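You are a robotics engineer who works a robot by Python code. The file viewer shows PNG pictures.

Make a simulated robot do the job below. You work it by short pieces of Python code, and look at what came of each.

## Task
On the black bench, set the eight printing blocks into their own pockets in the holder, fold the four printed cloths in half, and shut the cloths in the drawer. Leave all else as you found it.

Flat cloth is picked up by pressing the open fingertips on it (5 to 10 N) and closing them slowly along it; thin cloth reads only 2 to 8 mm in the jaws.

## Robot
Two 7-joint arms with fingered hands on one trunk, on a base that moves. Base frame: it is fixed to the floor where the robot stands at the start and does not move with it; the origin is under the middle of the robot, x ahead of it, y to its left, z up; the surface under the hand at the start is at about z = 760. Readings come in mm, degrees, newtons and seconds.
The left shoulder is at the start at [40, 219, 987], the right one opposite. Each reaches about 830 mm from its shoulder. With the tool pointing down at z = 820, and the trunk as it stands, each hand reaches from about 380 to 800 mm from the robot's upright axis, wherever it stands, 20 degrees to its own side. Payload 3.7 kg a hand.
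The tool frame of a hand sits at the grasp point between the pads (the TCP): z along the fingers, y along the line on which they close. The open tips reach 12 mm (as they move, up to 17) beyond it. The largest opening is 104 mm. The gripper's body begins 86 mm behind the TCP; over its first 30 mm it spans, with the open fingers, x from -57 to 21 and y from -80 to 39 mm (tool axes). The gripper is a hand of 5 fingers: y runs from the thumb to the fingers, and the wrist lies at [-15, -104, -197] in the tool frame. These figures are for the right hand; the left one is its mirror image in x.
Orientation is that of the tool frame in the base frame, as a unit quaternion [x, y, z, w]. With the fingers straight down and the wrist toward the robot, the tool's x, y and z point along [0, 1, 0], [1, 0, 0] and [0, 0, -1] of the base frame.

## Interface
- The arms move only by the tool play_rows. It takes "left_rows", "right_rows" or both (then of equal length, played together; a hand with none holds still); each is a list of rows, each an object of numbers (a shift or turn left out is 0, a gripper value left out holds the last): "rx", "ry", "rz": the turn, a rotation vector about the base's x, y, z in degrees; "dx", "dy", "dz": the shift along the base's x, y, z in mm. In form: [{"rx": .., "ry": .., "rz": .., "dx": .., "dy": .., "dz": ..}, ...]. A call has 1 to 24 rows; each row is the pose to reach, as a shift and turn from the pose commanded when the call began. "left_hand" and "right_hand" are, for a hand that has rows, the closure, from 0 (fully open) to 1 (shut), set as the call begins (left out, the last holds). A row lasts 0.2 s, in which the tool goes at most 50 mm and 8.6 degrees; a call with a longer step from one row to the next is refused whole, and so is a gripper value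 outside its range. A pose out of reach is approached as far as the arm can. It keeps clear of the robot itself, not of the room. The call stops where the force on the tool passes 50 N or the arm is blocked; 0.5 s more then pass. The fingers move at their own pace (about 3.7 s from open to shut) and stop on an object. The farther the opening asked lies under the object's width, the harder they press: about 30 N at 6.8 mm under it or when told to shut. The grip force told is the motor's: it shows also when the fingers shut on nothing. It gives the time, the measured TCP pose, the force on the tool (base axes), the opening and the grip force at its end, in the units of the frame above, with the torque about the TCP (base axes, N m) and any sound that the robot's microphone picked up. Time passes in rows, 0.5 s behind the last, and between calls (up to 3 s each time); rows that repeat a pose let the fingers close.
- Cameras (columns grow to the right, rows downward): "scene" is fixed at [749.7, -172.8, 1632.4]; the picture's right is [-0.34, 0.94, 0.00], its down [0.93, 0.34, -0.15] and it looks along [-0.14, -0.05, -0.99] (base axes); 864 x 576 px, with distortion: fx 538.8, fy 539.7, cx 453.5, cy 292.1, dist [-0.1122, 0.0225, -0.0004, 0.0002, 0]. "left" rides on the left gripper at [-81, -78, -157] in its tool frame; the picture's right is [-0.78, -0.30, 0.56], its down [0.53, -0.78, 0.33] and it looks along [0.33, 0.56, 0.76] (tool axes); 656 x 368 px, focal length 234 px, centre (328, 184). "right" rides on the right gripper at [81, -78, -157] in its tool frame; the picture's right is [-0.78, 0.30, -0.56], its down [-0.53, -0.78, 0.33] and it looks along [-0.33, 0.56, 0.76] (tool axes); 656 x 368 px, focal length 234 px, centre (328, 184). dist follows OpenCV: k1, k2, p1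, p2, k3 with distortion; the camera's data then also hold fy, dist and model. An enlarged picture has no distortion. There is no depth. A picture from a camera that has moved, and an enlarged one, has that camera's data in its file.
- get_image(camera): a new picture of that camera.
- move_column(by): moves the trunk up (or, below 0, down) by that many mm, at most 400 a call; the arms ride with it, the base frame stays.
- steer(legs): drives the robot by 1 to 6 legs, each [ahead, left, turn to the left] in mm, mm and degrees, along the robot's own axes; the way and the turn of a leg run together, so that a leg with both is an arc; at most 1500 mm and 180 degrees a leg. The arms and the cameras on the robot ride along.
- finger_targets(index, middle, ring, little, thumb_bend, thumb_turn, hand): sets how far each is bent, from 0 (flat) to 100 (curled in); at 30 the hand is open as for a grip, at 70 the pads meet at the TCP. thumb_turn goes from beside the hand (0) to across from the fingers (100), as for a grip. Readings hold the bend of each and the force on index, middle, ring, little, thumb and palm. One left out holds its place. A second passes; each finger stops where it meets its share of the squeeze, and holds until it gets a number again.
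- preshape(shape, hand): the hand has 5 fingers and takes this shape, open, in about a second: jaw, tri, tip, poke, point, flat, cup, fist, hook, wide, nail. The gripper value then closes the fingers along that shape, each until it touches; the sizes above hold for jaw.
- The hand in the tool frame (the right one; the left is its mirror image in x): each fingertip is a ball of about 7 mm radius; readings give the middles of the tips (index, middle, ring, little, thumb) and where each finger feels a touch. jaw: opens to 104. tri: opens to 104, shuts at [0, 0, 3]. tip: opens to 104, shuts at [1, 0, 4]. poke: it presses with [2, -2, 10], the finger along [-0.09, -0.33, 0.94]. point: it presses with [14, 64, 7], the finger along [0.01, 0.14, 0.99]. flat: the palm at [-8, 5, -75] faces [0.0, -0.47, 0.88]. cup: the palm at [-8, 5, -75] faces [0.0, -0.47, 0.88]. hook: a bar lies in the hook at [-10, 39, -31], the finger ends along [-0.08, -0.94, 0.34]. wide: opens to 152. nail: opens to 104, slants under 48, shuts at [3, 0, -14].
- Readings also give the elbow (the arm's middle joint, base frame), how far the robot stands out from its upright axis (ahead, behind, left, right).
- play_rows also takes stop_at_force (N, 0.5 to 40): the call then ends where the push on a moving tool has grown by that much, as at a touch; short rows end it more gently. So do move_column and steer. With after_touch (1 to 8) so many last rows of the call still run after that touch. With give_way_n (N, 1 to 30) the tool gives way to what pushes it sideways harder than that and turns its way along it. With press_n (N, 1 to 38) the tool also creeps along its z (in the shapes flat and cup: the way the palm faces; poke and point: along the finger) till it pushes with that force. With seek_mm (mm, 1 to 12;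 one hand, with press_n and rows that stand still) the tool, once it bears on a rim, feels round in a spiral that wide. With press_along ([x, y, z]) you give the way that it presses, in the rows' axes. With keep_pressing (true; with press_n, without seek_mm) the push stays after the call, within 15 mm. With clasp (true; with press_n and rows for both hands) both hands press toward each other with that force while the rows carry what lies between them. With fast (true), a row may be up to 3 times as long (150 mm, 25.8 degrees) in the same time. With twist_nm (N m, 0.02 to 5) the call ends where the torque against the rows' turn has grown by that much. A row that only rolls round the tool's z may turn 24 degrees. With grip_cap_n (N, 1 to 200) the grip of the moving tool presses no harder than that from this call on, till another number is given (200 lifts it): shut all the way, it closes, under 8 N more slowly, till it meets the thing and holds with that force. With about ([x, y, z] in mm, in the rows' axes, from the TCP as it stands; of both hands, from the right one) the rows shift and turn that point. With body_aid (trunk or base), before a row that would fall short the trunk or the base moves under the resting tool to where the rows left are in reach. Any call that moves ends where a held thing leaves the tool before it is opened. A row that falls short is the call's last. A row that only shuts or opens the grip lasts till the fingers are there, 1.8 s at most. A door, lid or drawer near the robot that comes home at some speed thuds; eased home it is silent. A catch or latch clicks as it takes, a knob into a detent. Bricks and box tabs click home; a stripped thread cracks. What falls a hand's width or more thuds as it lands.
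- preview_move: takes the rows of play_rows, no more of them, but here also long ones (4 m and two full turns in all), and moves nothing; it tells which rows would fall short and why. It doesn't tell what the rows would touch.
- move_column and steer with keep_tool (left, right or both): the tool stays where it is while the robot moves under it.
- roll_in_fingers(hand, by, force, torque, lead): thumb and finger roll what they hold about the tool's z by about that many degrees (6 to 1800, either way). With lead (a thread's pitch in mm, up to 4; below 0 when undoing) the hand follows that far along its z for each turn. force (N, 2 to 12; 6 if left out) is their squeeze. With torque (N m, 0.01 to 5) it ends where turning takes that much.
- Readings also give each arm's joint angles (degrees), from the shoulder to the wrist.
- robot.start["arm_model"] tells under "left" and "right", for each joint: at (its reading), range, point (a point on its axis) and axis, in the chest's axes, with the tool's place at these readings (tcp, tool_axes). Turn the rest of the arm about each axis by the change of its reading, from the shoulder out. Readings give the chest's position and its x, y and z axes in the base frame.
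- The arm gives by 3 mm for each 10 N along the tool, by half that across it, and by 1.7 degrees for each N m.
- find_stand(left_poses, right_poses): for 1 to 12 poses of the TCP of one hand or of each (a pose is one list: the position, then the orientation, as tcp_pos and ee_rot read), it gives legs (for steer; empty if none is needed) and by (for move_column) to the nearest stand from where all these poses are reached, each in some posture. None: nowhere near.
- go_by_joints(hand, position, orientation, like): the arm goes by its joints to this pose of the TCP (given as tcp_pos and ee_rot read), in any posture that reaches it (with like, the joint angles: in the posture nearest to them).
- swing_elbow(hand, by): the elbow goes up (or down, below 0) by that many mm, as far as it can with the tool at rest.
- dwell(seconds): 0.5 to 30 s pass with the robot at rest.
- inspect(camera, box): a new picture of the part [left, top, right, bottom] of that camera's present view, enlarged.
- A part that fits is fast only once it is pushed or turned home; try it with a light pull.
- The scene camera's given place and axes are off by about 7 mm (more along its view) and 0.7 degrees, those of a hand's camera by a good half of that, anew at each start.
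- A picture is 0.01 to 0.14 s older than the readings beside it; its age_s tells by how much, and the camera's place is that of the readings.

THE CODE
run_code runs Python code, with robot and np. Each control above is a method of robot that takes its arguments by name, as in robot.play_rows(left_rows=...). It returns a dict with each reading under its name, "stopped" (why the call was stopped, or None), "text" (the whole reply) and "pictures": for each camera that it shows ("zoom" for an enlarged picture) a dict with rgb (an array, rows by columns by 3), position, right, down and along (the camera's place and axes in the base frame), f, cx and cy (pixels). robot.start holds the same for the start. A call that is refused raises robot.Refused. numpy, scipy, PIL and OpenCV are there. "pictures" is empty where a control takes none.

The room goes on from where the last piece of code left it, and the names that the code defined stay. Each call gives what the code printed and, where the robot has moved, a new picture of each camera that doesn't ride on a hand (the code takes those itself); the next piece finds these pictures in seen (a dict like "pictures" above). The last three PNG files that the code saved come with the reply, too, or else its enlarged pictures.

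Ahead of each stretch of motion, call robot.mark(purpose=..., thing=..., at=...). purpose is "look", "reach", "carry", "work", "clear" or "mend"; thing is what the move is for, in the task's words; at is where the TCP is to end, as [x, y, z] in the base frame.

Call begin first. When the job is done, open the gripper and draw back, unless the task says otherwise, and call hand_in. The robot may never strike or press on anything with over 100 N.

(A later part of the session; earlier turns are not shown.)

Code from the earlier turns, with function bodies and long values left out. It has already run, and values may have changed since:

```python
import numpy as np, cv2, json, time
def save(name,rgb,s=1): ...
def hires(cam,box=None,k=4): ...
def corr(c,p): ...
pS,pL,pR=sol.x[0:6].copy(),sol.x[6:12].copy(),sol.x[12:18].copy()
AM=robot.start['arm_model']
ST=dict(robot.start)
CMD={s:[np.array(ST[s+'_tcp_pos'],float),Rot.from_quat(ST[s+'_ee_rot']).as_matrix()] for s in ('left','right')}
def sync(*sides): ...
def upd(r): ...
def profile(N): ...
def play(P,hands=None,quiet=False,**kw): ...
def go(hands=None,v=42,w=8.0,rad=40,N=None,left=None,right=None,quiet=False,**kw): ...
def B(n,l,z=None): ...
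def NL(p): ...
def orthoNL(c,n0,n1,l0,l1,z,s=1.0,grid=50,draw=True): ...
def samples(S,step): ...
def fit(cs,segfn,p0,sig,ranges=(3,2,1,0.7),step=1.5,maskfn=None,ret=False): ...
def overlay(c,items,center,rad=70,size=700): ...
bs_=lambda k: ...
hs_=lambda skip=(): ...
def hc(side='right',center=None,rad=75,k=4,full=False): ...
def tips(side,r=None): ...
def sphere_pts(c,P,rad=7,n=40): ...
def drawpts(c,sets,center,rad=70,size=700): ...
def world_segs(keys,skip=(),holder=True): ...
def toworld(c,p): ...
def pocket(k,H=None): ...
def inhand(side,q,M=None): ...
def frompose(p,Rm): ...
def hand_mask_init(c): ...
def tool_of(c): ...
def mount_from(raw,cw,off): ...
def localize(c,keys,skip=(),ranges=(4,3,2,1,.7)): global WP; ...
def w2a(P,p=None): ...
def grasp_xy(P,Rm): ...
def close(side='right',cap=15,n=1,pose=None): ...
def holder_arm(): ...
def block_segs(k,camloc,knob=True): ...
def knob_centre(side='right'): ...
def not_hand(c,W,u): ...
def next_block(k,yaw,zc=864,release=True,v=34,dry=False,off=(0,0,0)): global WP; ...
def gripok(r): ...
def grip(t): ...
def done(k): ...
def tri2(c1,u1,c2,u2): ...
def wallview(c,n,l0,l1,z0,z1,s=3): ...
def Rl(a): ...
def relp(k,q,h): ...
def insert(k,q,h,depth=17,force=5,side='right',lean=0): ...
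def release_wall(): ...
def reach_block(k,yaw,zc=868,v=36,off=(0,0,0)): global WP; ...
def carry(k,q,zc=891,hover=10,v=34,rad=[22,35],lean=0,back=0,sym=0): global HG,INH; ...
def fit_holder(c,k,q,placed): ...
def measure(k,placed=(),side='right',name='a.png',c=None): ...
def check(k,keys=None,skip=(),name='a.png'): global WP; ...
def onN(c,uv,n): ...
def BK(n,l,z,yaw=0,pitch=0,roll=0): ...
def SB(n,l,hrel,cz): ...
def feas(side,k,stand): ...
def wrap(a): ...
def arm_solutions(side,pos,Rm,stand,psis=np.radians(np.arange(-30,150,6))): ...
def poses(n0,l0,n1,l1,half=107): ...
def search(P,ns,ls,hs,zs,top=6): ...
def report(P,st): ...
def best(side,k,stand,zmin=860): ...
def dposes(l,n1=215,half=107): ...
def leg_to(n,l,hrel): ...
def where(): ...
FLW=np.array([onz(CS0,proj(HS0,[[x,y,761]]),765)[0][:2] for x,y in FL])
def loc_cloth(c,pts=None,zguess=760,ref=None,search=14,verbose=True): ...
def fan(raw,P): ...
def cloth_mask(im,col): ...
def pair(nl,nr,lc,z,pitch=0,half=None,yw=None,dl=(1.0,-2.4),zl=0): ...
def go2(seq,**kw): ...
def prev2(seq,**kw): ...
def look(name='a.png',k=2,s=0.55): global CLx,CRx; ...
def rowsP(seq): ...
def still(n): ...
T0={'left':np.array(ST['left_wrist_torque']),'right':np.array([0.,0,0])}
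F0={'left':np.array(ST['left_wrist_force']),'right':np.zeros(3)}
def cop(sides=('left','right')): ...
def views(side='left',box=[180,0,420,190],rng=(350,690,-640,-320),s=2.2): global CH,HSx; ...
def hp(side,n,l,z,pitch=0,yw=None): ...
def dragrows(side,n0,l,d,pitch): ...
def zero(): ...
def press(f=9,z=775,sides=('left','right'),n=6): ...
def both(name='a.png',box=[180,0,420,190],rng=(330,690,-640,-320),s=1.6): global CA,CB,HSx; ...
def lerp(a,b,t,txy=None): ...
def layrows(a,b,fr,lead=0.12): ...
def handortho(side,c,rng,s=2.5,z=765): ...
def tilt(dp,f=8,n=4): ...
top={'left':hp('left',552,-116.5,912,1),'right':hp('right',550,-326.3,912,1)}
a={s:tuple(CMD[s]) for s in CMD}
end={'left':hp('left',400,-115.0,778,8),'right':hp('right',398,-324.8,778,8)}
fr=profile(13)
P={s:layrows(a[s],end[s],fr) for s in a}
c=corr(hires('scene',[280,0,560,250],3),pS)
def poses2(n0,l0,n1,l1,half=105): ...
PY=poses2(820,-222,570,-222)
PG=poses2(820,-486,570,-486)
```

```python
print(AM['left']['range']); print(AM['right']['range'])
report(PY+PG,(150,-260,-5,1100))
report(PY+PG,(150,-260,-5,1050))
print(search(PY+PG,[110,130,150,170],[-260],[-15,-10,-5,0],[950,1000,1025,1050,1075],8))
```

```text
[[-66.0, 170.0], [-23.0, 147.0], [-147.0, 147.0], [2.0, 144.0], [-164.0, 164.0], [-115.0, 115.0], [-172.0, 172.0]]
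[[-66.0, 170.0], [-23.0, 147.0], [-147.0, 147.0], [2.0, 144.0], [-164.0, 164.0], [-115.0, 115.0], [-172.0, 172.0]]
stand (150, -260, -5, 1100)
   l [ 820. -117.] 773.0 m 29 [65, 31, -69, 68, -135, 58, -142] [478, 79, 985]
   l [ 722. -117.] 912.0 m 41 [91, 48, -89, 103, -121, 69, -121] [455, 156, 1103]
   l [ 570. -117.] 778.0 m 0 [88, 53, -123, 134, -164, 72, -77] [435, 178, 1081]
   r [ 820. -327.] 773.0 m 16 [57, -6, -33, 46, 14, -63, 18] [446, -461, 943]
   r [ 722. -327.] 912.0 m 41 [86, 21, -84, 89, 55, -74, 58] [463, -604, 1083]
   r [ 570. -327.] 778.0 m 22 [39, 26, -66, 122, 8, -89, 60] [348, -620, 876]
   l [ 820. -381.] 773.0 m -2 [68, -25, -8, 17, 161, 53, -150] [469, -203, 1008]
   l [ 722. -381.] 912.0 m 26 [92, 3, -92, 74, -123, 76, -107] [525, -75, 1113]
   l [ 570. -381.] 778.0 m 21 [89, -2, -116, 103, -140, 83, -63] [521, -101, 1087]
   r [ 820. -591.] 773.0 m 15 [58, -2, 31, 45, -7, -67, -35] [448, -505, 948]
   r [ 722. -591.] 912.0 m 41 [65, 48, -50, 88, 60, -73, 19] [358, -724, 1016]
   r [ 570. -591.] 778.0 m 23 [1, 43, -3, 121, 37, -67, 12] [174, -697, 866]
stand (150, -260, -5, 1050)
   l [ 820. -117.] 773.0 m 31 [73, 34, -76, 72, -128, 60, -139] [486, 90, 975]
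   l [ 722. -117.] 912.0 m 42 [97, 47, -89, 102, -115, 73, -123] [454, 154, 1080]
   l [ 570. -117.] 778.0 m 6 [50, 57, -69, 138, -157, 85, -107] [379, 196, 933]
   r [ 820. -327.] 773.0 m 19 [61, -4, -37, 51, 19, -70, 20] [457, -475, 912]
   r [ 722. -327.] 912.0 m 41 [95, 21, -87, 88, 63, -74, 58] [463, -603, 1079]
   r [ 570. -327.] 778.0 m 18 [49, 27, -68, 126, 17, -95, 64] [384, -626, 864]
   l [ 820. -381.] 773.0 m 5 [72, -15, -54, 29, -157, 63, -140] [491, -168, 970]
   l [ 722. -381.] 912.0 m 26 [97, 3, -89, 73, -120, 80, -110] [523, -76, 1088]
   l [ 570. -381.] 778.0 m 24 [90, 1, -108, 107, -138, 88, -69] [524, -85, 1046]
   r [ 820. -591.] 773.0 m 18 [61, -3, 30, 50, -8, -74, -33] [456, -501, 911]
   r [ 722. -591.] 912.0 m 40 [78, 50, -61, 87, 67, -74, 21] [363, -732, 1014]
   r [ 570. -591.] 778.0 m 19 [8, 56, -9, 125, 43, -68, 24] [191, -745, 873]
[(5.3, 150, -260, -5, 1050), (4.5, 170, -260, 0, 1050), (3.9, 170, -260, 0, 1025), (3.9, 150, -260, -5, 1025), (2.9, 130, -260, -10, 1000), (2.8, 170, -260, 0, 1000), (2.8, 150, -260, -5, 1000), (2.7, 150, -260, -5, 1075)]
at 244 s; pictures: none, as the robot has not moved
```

```python
sync(); a={s:tuple(CMD[s]) for s in CMD}
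def off(pose,dn,dl,dz,dp=0): return (pose[0]+B(dn,dl,dz),Rl(dp)@pose[1])
print(B(1,0,0))
tg={'left':hp('left',655,-117,835,0.5),'right':hp('right',651,-326.5,835,-0.2)}
robot.mark(purpose='clear',thing='red printed cloth',at=[float(x) for x in off(a['right'],-8,0,30)[0]])
P={s:[off(a[s],*d) for d in ((-0.5,0,0),(-2,0,0.5),(-5,0,2),(-8,0,7),(-9,0,17),(-6,0,32))] for s in a}
r=play(P,hands={'left':0.6,'right':0.6},quiet=True); where()
robot.mark(purpose='reach',thing='yellow printed cloth',at=[float(x) for x in B(818,-326,773)])
r=go(left=[off(a['left'],20,0,62,-2),tg['left']],right=[off(a['right'],20,0,62,-2),tg['right']],quiet=True); where()
print(ST['left_fingertips'],ST['right_fingertips'])
c=corr(hires('scene',[220,0,560,250],3),pS); save('b.png',(orthoNL(c,330,690,-640,-60,763,1.6,20)/255.)**0.8*255)
```

```text
[ 0.95486454 -0.29704158  0.        ]
base [ -31. -248.] -4.2 chest z 1100.9 out [470.0, 380.0, 540.0, 440.0]
left nlz [ 394.7 -115.3  810.7] ypr [-7.1  8.3  0.8] F [ 0.2 -0.3  0.3] w 42.8 gf 0.0 ff [0.0, 0.0, 0.1, 0.0, 0.0, 0.1] q [79, 55, -105, 136, -159, 77, -88] el [ 239.  198. 1057.]
right nlz [ 391.9 -324.5  809.2] ypr [ 7.   8.3 -1.2] F [-0.2  0.  -0.4] w 42.2 gf 0.0 ff [0.0, 0.0, 0.0, 0.0, 0.0, 0.1] q [72, 32, -95, 126, 23, -84, 87] el [ 244. -644. 1012.]
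base [ -31. -248.] -4.2 chest z 1100.3 out [740.0, 380.0, 440.0, 320.0]
left nlz [ 655.6 -117.2  834.9] ypr [-7.1  0.9 -0.1] F [ 0.1 -0.6  0.4] w 42.8 gf 0.0 ff [0.1, 0.1, 0.1, 0.1, 0.0, 0.0] q [86, 31, -97, 68, -117, 51, -134] el [ 319.   90. 1080.]
right nlz [ 651.9 -326.   835.1] ypr [7.1 0.3 0.2] F [-0.4  0.3  0.1] w 42.2 gf 0.1 ff [0.0, 0.0, 0.0, 0.0, 0.0, 0.1] q [80, 8, -84, 51, 58, -56, 38] el [ 303. -520. 1050.]
[[-1.0, 28.2, 4.2], [9.8, -3.7, -47.2], [25.4, -6.6, -56.6], [36.5, -8.1, -62.7], [0.6, -29.3, 3.6]] [[-0.8, 28.5, 4.0], [-8.8, -3.9, -47.6], [-25.3, -7.6, -55.7], [-36.0, -7.4, -62.0], [-0.1, -29.0, 3.4]]
at 249 s; pictures: scene, b.png
```

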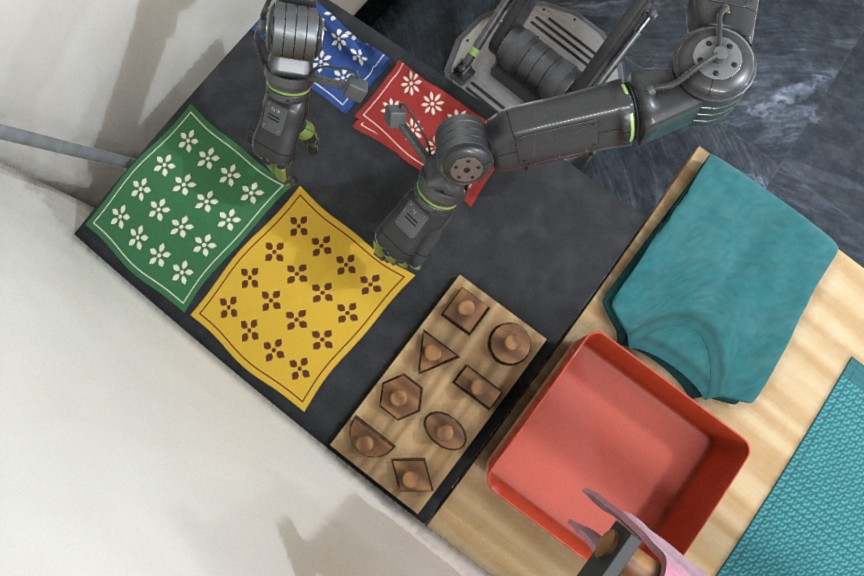

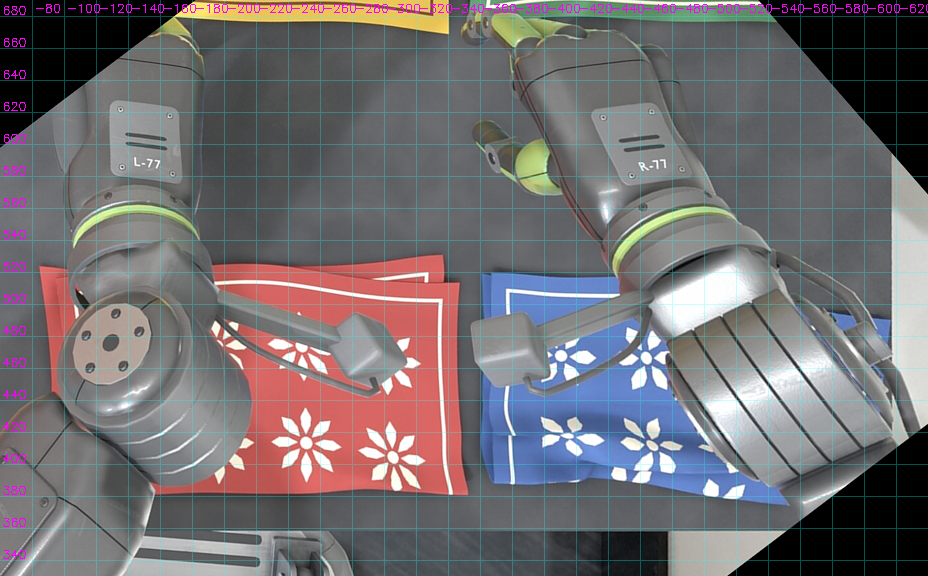

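```python
lg=leg_to(135,-260,-4.2); print(lg)
lg=[166.0,0.0,0.0]
upd(robot.steer(legs=[lg])); sync(); where()
look('a.png')
pl,_=loc_cloth(CLx,FLW[:32]); pr,_=loc_cloth(CRx,FLW[:32])
```

```text
[166.8, 0.5, 0.0]
base [ 132. -266.] -4.4 chest z 1100.3 out [740.0, 380.0, 440.0, 320.0]
left nlz [ 819.2 -131.2  835.3] ypr [-7.1  1.  -0.2] F [ 0.4 -0.2 -0.1] w 42.8 gf 0.1 ff [0.1, 0.0, 0.0, 0.0, 0.1, 0.0] q [86, 31, -97, 68, -117, 51, -133] el [ 483.   77. 1080.]
right nlz [ 814.7 -340.2  834.4] ypr [7.1 0.4 0.1] F [-0.5  0.4  0.3] w 42.2 gf 0.1 ff [0.0, 0.0, 0.0, 0.1, 0.0, 0.0] q [80, 8, -84, 51, 57, -56, 38] el [ 466. -534. 1049.]
16 flowers at [ 825. -228.] world->arm n,l,z [ 4.   4.8 -3.8] [-0.07  0.13 -0.21] med res 0.11
15 flowers at [ 827. -269.] world->arm n,l,z [ 4.2  0.8 -2.2] [ 0.06 -0.47  0.04] med res 0.13
at 251 s; pictures: scene, a.png
```

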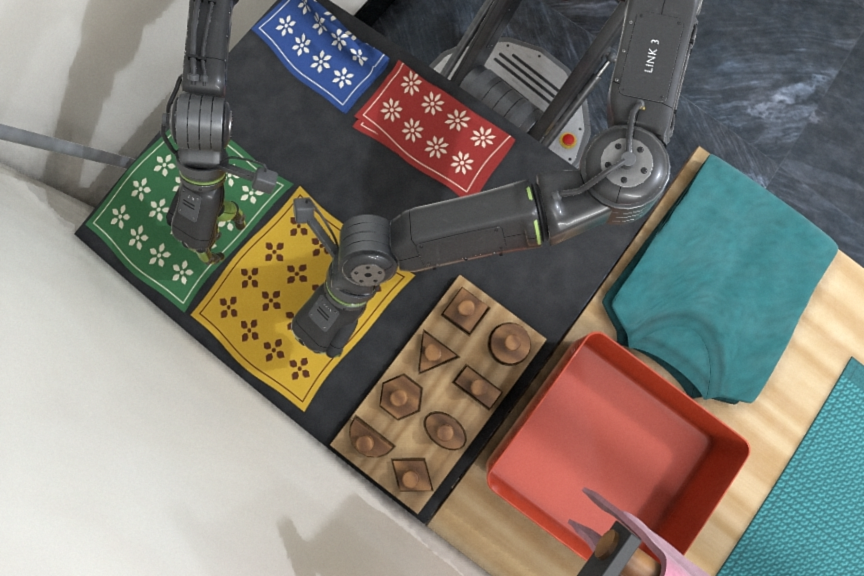

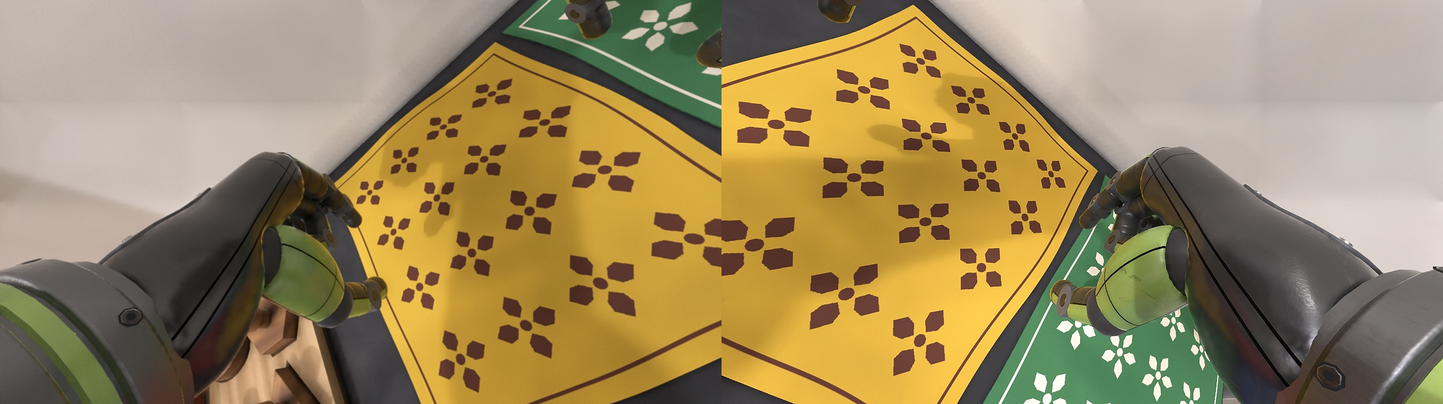

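```python
tg={'left':hp('left',818.5,-115.5,781,0.3),'right':hp('right',813.5,-327,781,-0.1)}
robot.mark(purpose='reach',thing='yellow printed cloth',at=[float(x) for x in B(813.5,-327,774)])
r=go(left=[tg['left']],right=[tg['right']],v=22,quiet=True); where(); zero()
cp=press(8,z=774.5,n=5)
print(ST['left_fingertips'],ST['right_fingertips'])
YB=[170,160,440,430]; YR=(640,980,-390,-60)
both('a.png',box=YB,rng=YR)
```

```text
base [ 132. -266.] -4.4 chest z 1100.3 out [730.0, 380.0, 440.0, 290.0]
left nlz [ 818.6 -115.2  780.9] ypr [-7.2  0.6  0.1] F [ 0.1 -0.3  0.1] w 42.8 gf 0.1 ff [0.1, 0.0, 0.0, 0.0, 0.0, 0.0] q [81, 31, -98, 65, -119, 46, -134] el [ 480.   76. 1054.]
right nlz [ 813.3 -327.3  780.8] ypr [7.1 0.1 0.1] F [ 0.1  0.3 -0.1] w 42.2 gf 0.0 ff [0.1, 0.1, 0.0, 0.0, 0.0, 0.0] q [75, 4, -84, 45, 54, -51, 38] el [ 463. -511. 1022.]
base [ 132. -266.] -4.4 chest z 1100.2 out [730.0, 380.0, 430.0, 290.0]
left nlz [ 818.9 -116.3  775.4] ypr [-7.2  0.6  0.1] F [-0.4  0.1  8. ] w 39.3 gf 0.0 ff [0.0, 0.1, 0.1, 0.0, 0.0, 0.0] q [80, 30, -98, 63, -119, 45, -134] el [ 482.   71. 1050.]
right nlz [ 813.4 -327.5  776.2] ypr [7.1 0.2 0.3] F [-1.1 -0.2  7.9] w 43.1 gf 8.4 ff [0.0, 0.1, 0.0, 0.0, 0.0, 0.0] q [75, 3, -84, 43, 54, -50, 37] el [ 463. -508. 1019.]
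left F [-0.4  0.5  7.9] T [0.15 0.22 0.  ] centre of pressure n,l [-32.  11.]
right F [-1.3 -0.2  8. ] T [ 0.02  0.06 -0.03] centre of pressure n,l [-9.  0.]
[[0.4, 28.0, 4.4], [9.8, -3.7, -47.2], [25.4, -6.6, -56.6], [36.5, -8.1, -62.7], [1.7, -28.3, 4.2]] [[-0.8, 28.5, 4.0], [-8.8, -3.9, -47.6], [-25.3, -7.6, -55.7], [-36.0, -7.4, -62.0], [-0.2, -30.3, 3.1]]
at 255 s; pictures: scene, a.png
```

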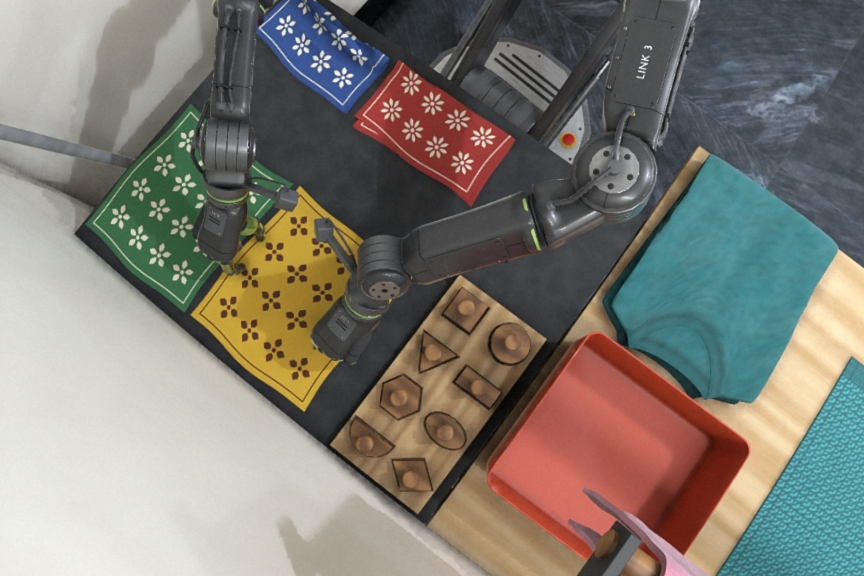

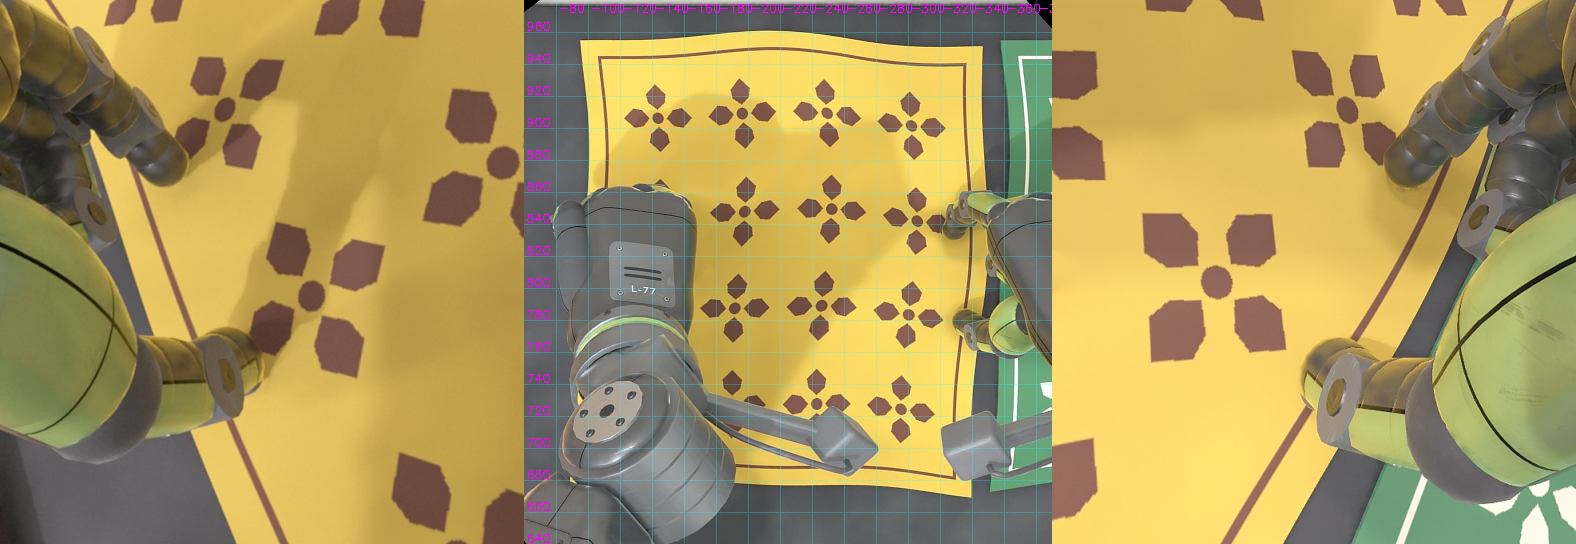

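```python
robot.mark(purpose='work',thing='yellow printed cloth',at=[float(x) for x in B(813.5,-327,774)])
cp=tilt({'left':-1.0,'right':-0.2},n=3)
print(ST['left_fingertips'],ST['right_fingertips'])
```

```text
base [ 132. -266.] -4.4 chest z 1100.2 out [730.0, 380.0, 430.0, 290.0]
left nlz [ 819.4 -116.7  774.9] ypr [-7.   0.1 -0.2] F [ 0.1 -0.3  7.7] w 42.8 gf 0.0 ff [0.1, 0.0, 0.0, 0.0, 0.1, 0.1] q [80, 30, -98, 62, -118, 45, -135] el [ 482.   69. 1050.]
right nlz [ 812.2 -326.6  776.4] ypr [ 7.1 -0.4  0.3] F [-3.2 -0.4  8.8] w 31.0 gf 0.7 ff [0.1, 0.0, 0.0, 0.0, 0.1, 0.0] q [75, 3, -84, 42, 55, -51, 36] el [ 463. -505. 1019.]
left F [0.  0.  7.6] T [-0.1  -0.22  0.  ] centre of pressure n,l [32. -4.]
right F [-3.4  0.3  8.9] T [0.02 0.14 0.01] centre of pressure n,l [-15.  -3.]
[[0.4, 28.0, 4.4], [9.8, -3.7, -47.2], [25.4, -6.6, -56.6], [36.5, -8.1, -62.7], [-1.4, -27.7, 2.1]] [[0.9, 20.1, 4.2], [-9.5, -2.4, -50.9], [-24.6, -7.2, -58.8], [-37.0, -7.7, -65.5], [-0.5, -26.3, 3.7]]
at 256 s; pictures: scene
```

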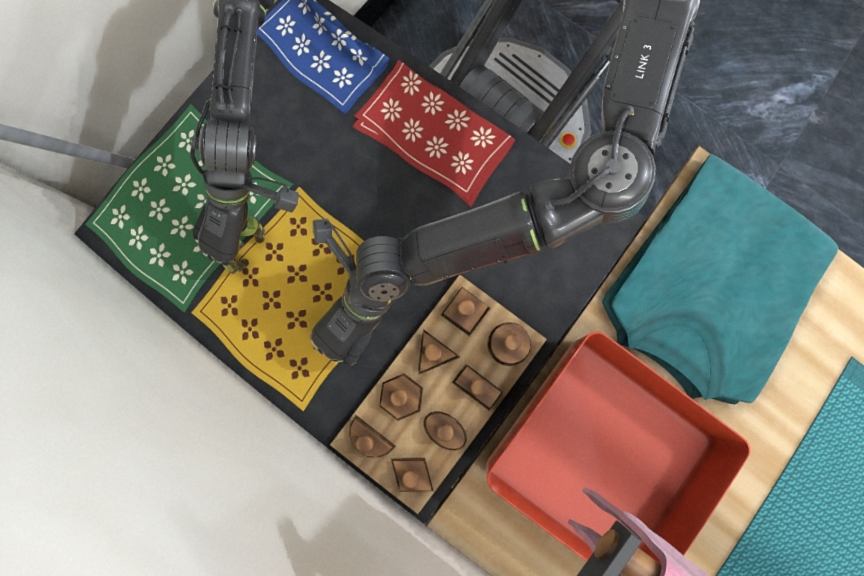

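```python
P={'left':[(CMD['left'][0].copy(),Rl(0.2)@CMD['left'][1])]*6,'right':[tuple(CMD['right'])]*6}
r=play(P,hands={'left':1.0,'right':1.0},press_n=8,grip_cap_n=7,quiet=True); where(); cop()
print(ST['left_fingertips'],ST['right_fingertips'],ST['clock'])
both('a.png',box=YB,rng=YR)
```

```text
base [ 132. -266.] -4.4 chest z 1100.3 out [730.0, 380.0, 430.0, 290.0]
left nlz [ 821.9 -117.1  775.6] ypr [-7.   0.4 -0.4] F [-0.2 -0.3  1.7] w 23.0 gf 0.1 ff [0.0, 0.0, 0.0, 0.0, 0.0, 0.0] q [80, 30, -98, 63, -118, 45, -135] el [ 482.   70. 1051.]
right nlz [ 813.5 -326.5  776.6] ypr [ 7.1 -0.4  0.3] F [0.3 0.5 2.1] w 14.8 gf 0.1 ff [0.1, 0.1, 0.1, 0.0, 0.0, 0.1] q [75, 3, -84, 43, 55, -51, 37] el [ 463. -508. 1020.]
STOPPED stopped in row 5 (right hand): the held thing left the tool; the commanded pose is now the measured one
left F [-0.3  0.1  1.6] T [0.05 0.02 0.02] centre of pressure n,l [-19.  26.]
right F [0.2 0.1 2.2] T [-0.01 -0.02  0.  ] centre of pressure n,l [ 9. -2.]
[[0.6, 24.9, 5.0], [9.8, -3.7, -47.2], [25.4, -6.6, -56.6], [36.5, -8.1, -62.7], [-0.3, -15.1, 3.5]] [[1.4, 12.3, 3.8], [-7.9, -3.9, -47.5], [-24.9, -6.7, -54.9], [-37.1, -7.7, -62.7], [-0.1, -18.0, 2.5]] 257.1
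at 257 s; pictures: scene, a.png
```

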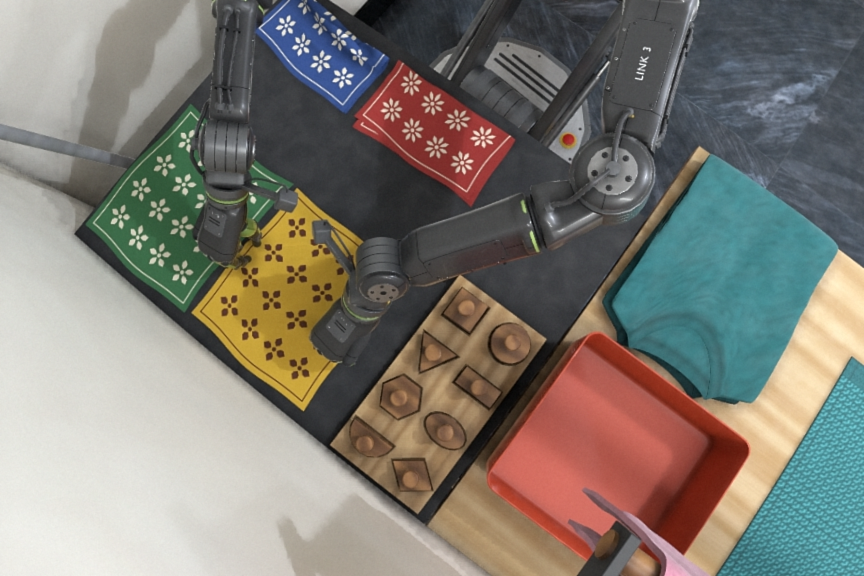

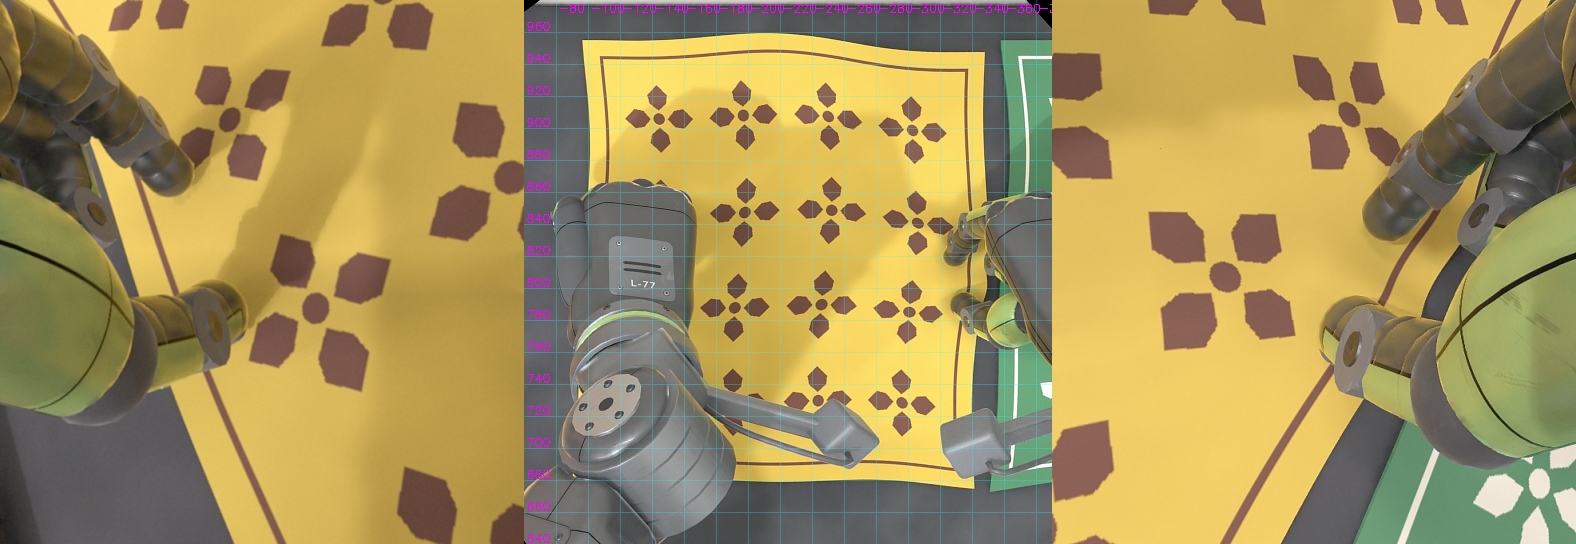

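```python
robot.mark(purpose='mend',thing='yellow printed cloth',at=[float(x) for x in B(817,-116,775)])
sync()
a=tuple(CMD['left'])
t1=hp('left',817,-116,779.5,0.2)
r=play({'left':[off(a,0,0,3),off(a,-1,0,4)]},quiet=True)
r=play({'left':[lerp(tuple(CMD['left']),t1,0.6),t1,t1]},hands={'left':0.6},quiet=True); where()
F0['left']=np.array(ST['left_wrist_force']); T0['left']=np.array(ST['left_wrist_torque'])
CMD['right'][1]=Rl(0.0)@CMD['right'][1]
cp=press(9.5,z=774.5,n=4)
print(ST['left_fingertips'],ST['right_fingertips'],ST['clock'])
both('a.png',box=YB,rng=YR)
```

```text
base [ 132. -266.] -4.4 chest z 1100.3 out [730.0, 380.0, 430.0, 290.0]
left nlz [ 816.  -115.7  779. ] ypr [-7.  -0.1  0.1] F [ 0.2 -0.3  0.1] w 41.2 gf 0.1 ff [0.0, 0.1, 0.0, 0.0, 0.1, 0.1] q [81, 31, -98, 65, -118, 46, -134] el [ 480.   75. 1054.]
right nlz [ 812.6 -326.6  776. ] ypr [ 7.1 -0.4  0.2] F [-1.8  0.6  2.1] w 0.0 gf 7.3 ff [0.0, 0.0, 0.1, 0.0, 0.0, 0.0] q [75, 4, -84, 43, 55, -51, 37] el [ 463. -508. 1019.]
base [ 132. -266.] -4.4 chest z 1100.5 out [730.0, 380.0, 430.0, 290.0]
left nlz [ 816.8 -115.9  774.9] ypr [-6.8  0.5 -0.1] F [-1.3  1.8 10.9] w 40.5 gf 0.0 ff [0.0, 0.0, 0.0, 0.0, 0.0, 0.0] q [80, 30, -98, 63, -119, 45, -134] el [ 480.   72. 1050.]
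right nlz [ 812.2 -326.1  775.7] ypr [ 7.1 -0.3  0.4] F [-3.3  0.3  9.8] w 0.0 gf 7.1 ff [0.1, 0.1, 0.0, 0.0, 0.1, 0.0] q [74, 3, -84, 42, 55, -50, 36] el [ 463. -504. 1018.]
left F [-0.8  2.4 10.8] T [-0.03 -0.07  0.06] centre of pressure n,l [ 7. -1.]
right F [-3.3  1.   9.9] T [ 0.02  0.13 -0.01] centre of pressure n,l [-13.  -2.]
[[0.3, 27.0, 3.4], [9.8, -3.7, -47.2], [25.4, -6.6, -56.6], [36.5, -8.1, -62.7], [0.0, -29.5, 3.3]] [[3.0, -3.3, 2.2], [-8.0, -2.5, -59.5], [-25.2, -4.2, -65.0], [-37.1, -4.7, -70.1], [-0.5, -13.2, 1.9]] 260.9
at 261 s; pictures: scene, a.png
```

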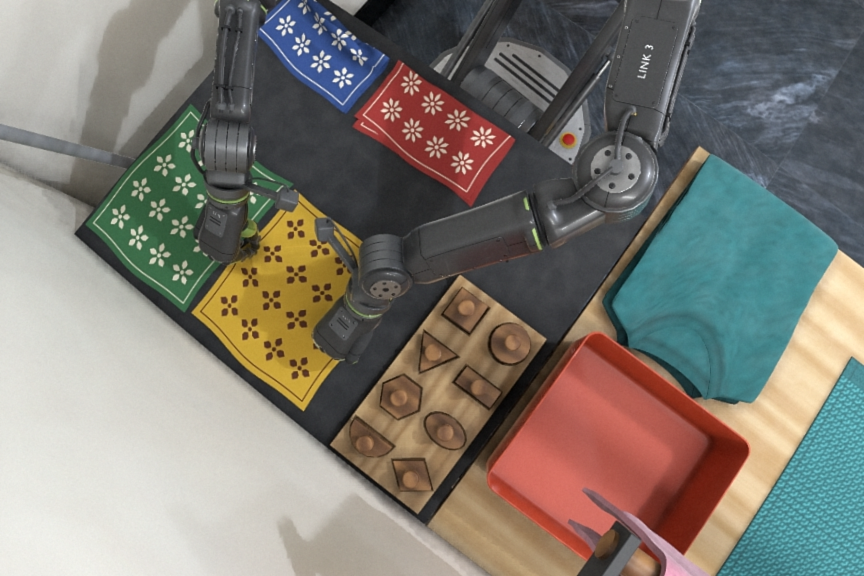

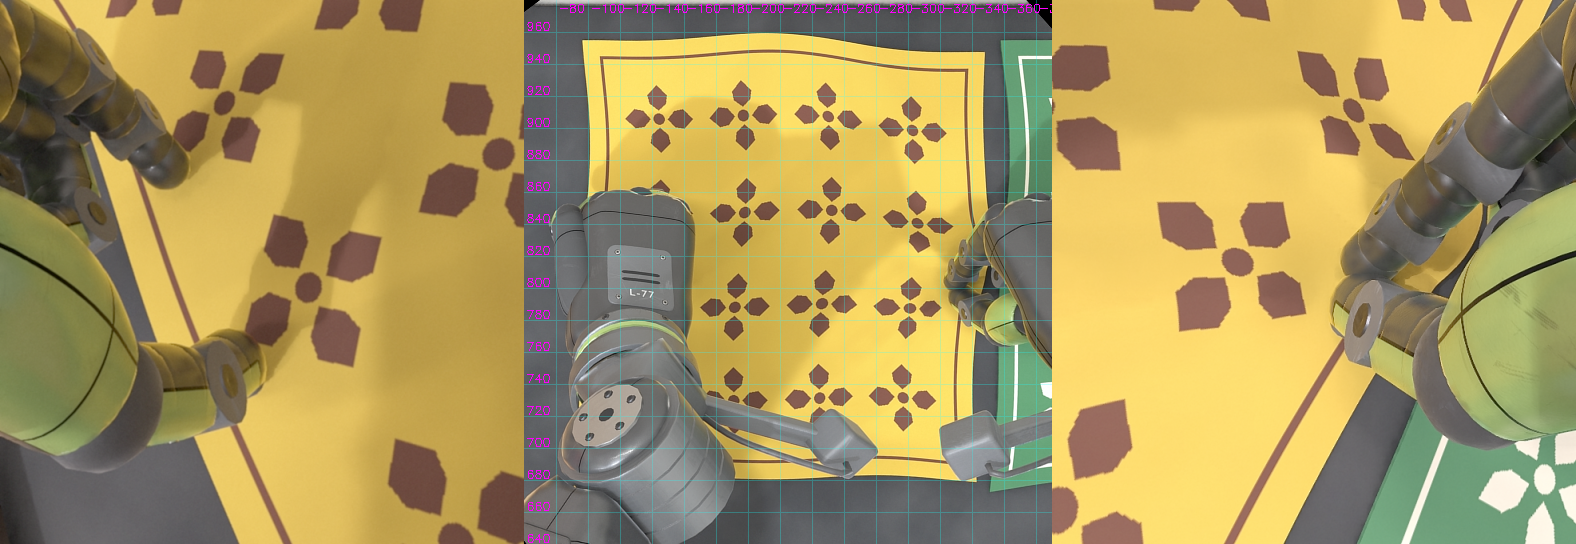

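```python
sync('right'); a=tuple(CMD['right'])
t1=hp('right',817,-326,781,-0.35)
robot.mark(purpose='mend',thing='yellow printed cloth',at=[float(x) for x in B(817,-326,776)])
r=play({'right':[off(a,0,0,4),off(a,1,0,10)]},quiet=True)
b=tuple(CMD['right']); t0=hp('right',817,-326,787,-0.35)
r=play({'right':[lerp(b,t0,0.4),lerp(b,t0,0.8),t0,t0,t0,lerp(t0,t1,0.5),t1]},hands={'right':0.6},quiet=True); where()
F0['right']=np.array(ST['right_wrist_force']); T0['right']=np.array(ST['right_wrist_torque'])
both('a.png',box=YB,rng=YR)
```

```text
!! off by [ 0.8 -0.7 -7.4]
base [ 132. -266.] -4.4 chest z 1100.3 out [740.0, 380.0, 430.0, 280.0]
left nlz [ 816.8 -116.   774.7] ypr [-6.8  0.5 -0.1] F [-3.5  1.7 12.7] w 40.5 gf 0.0 ff [0.0, 0.0, 0.0, 0.0, 0.0, 0.1] q [80, 30, -98, 64, -119, 45, -134] el [ 480.   73. 1050.]
right nlz [ 816.5 -325.4  781.4] ypr [ 7.2 -0.3  0.2] F [-0.2  0.2 -0.1] w 40.5 gf 0.1 ff [0.0, 0.0, 0.1, 0.0, 0.1, 0.0] q [75, 2, -83, 41, 55, -51, 35] el [ 464. -501. 1021.]
at 264 s; pictures: scene, a.png
```

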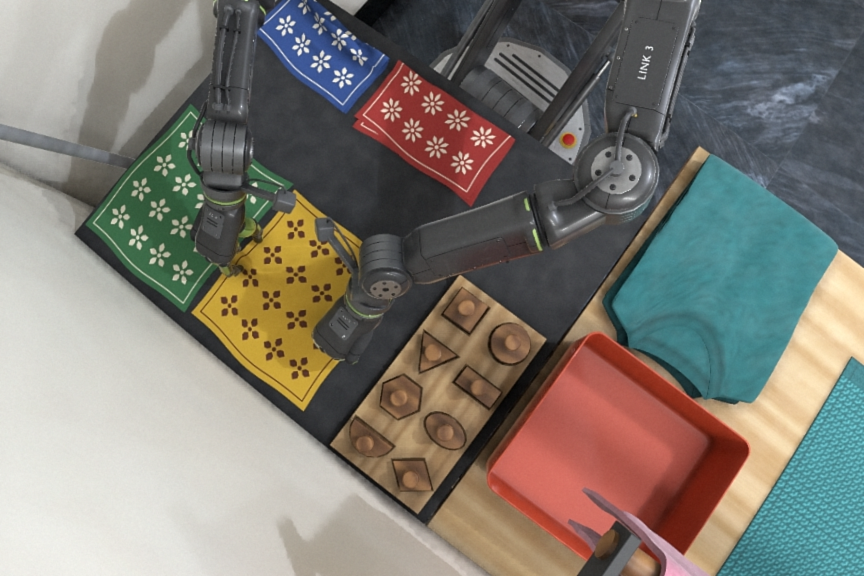

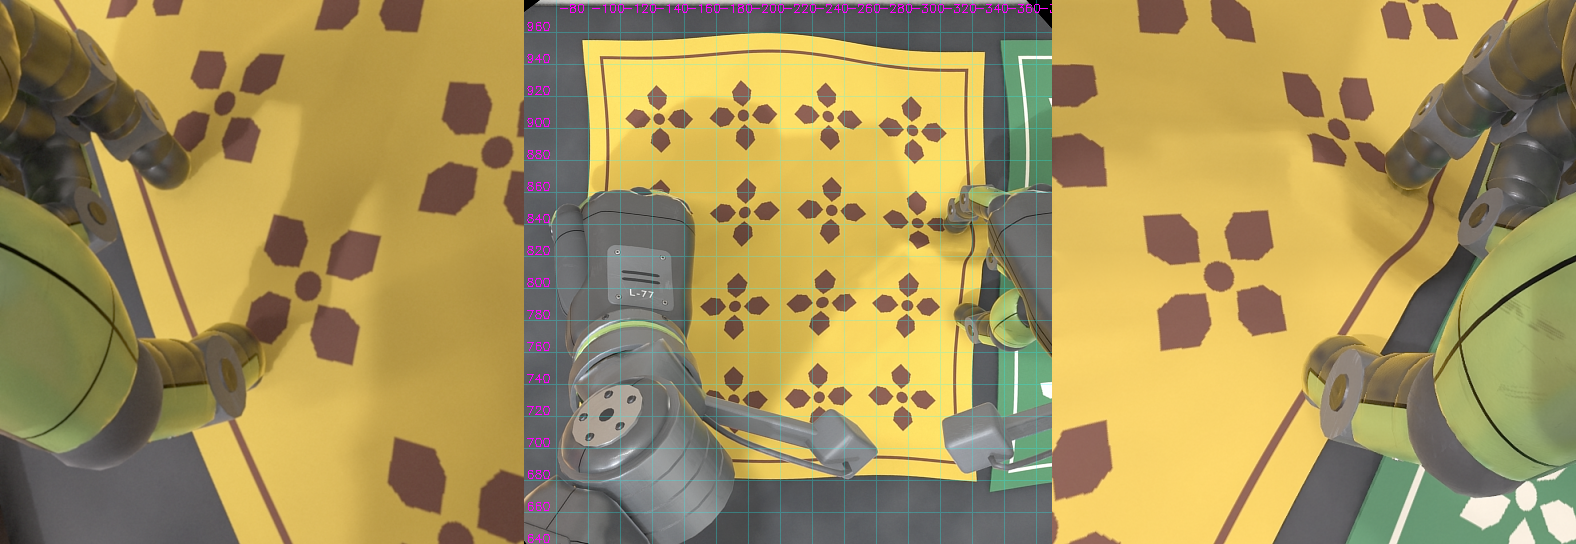

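```python
robot.mark(purpose='work',thing='yellow printed cloth',at=[float(x) for x in B(817,-326,776)])
cp=press(9.5,z=775,sides=('right',),n=4)
print(ST['left_fingertips'],ST['right_fingertips'],ST['clock'])
r=play(still(8),hands={'left':1.0,'right':1.0},press_n=9.5,grip_cap_n=7,quiet=True); where(); cop()
print(ST['left_fingertips'],ST['right_fingertips'],ST['clock'])
both('a.png',box=YB,rng=YR)
```

```text
base [ 132. -266.] -4.4 chest z 1100.5 out [740.0, 380.0, 430.0, 280.0]
left nlz [ 816.8 -116.7  775. ] ypr [-7.   0.5 -0.1] F [-1.9  0.9 11.2] w 40.1 gf 0.0 ff [0.1, 0.0, 0.0, 0.0, 0.1, 0.0] q [80, 30, -98, 64, -119, 45, -134] el [ 480.   72. 1050.]
right nlz [ 818.1 -326.4  776.3] ypr [ 7.  -0.1  0.1] F [-1.2 -1.5  9. ] w 42.9 gf 0.1 ff [0.0, 0.0, 0.0, 0.0, 0.0, 0.0] q [74, 1, -83, 39, 55, -50, 34] el [ 463. -496. 1019.]
right F [-1.5 -1.3  9.1] T [-0.01  0.   -0.03] centre of pressure n,l [ 0. -2.]
[[0.3, 27.8, 4.9], [9.8, -3.7, -47.2], [25.4, -6.6, -56.6], [36.5, -8.1, -62.7], [0.0, -28.0, 3.1]] [[-0.1, 26.9, 4.3], [-7.8, -4.3, -47.7], [-25.4, -6.8, -55.4], [-36.1, -7.8, -62.1], [-0.8, -29.4, 3.6]] 266.0
base [ 132. -266.] -4.4 chest z 1100.3 out [740.0, 380.0, 430.0, 280.0]
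left nlz [ 817.1 -117.1  774.6] ypr [-7.  -0.6 -0. ] F [ 0.2 -0.3  2.2] w 23.9 gf 0.1 ff [0.0, 0.0, 0.0, 0.0, 0.0, 0.0] q [81, 30, -98, 64, -118, 46, -134] el [ 481.   72. 1052.]
right nlz [ 820.7 -325.9  775.3] ypr [7.1 0.2 0.1] F [0.  0.6 0.1] w 19.9 gf 7.0 ff [0.1, 0.0, 0.0, 0.0, 0.0, 0.0] q [74, 2, -83, 40, 54, -50, 35] el [ 463. -498. 1018.]
STOPPED stopped in row 3 (left hand): the held thing left the tool; the commanded pose is now the measured one
left F [0.  0.  2.1] T [-0.01  0.02 -0.01] centre of pressure n,l [-8. -7.]
right F [0.3 0.4 0.2] T [-0.04  0.05 -0.01] centre of pressure n,l [ -76. -117.]
[[-0.1, 12.8, 3.2], [9.5, -4.0, -48.0], [25.4, -7.0, -55.1], [36.0, -8.2, -61.9], [0.0, -24.4, 3.6]] [[1.8, 8.0, 1.1], [-8.1, -3.7, -55.8], [-24.8, -7.4, -62.1], [-36.5, -7.6, -67.9], [0.6, -10.8, 1.1]] 267.7
at 268 s; pictures: scene, a.png
```

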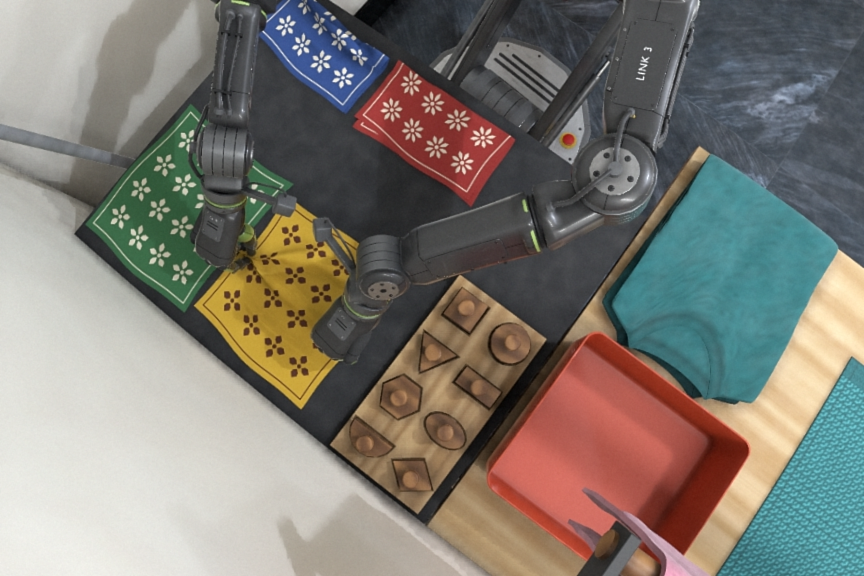

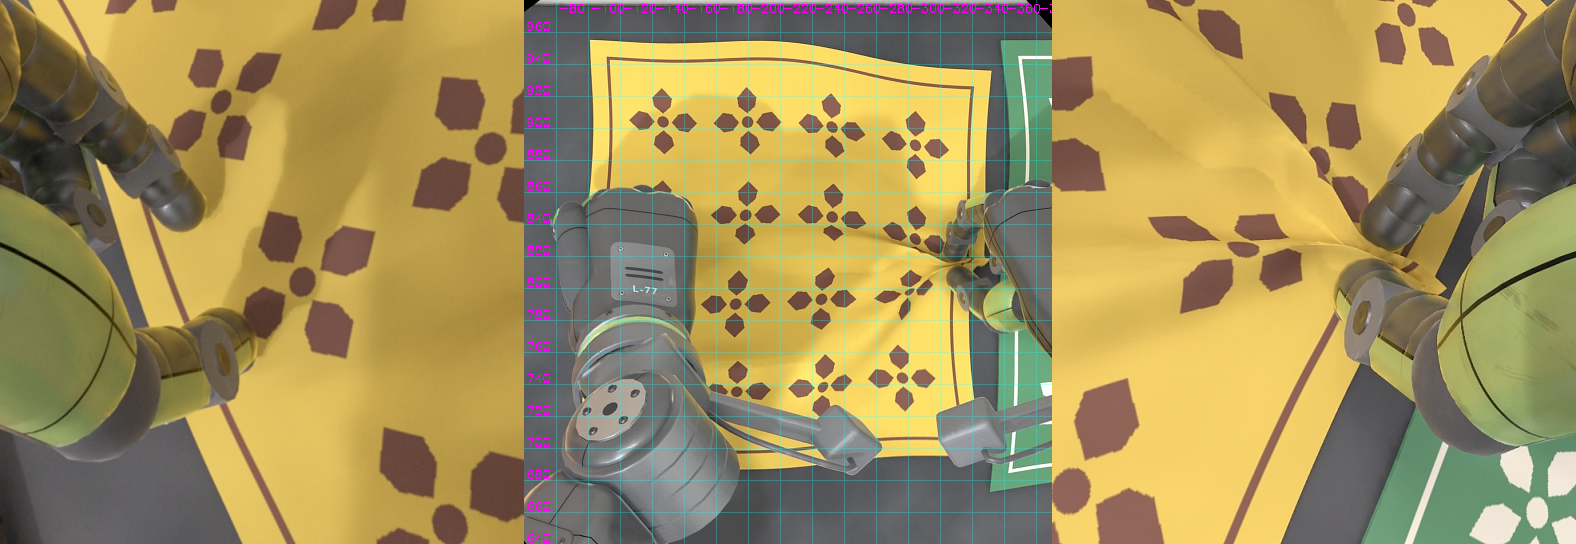

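```python
sync(); a={s:tuple(CMD[s]) for s in CMD}
robot.mark(purpose='mend',thing='yellow printed cloth',at=[float(x) for x in B(817,-117,779)])
tl=hp('left',817,-117,781,0.2)
P={'right':[off(a['right'],dn,0,dz) for dn,dz in ((0,0),(0,0),(0,1),(-0.3,3),(-0.8,7),(-1.5,13),(-2.2,21),(-3,30))],
   'left':[off(a['left'],0,0,4)]+[lerp(off(a['left'],0,0,6),tl,t) for t in np.linspace(0,1,7)]}
r=play(P,hands={'left':0.6,'right':1.0},grip_cap_n=12,quiet=True); where()
print(ST['left_fingertips'],ST['right_fingertips'],ST['clock'])
both('a.png',box=YB,rng=YR); look('b.png')
```

```text
base [ 132. -266.] -4.4 chest z 1100.4 out [730.0, 380.0, 440.0, 300.0]
left nlz [ 816.  -116.4  780.4] ypr [-7.   0.5  0.2] F [ 0.4 -0.4  0. ] w 42.2 gf 0.0 ff [0.0, 0.0, 0.1, 0.0, 0.1, 0.1] q [81, 31, -98, 66, -120, 46, -132] el [ 480.   77. 1054.]
right nlz [ 816.8 -325.   805.8] ypr [7.1 0.2 0.1] F [-0.1  0.4  0. ] w 6.8 gf 11.9 ff [0.0, 0.1, 0.1, 0.0, 0.1, 0.1] q [77, 4, -82, 46, 54, -54, 37] el [ 465. -512. 1031.]
[[0.3, 27.4, 4.8], [8.7, -3.7, -47.2], [25.4, -7.0, -55.1], [36.0, -8.2, -61.9], [-0.5, -29.2, 2.7]] [[0.7, 5.6, 2.7], [-7.9, -2.0, -59.8], [-24.7, -4.6, -66.4], [-37.1, -7.0, -69.9], [1.0, -9.4, 2.2]] 271.3
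at 271 s; pictures: scene, a.png, b.png
```

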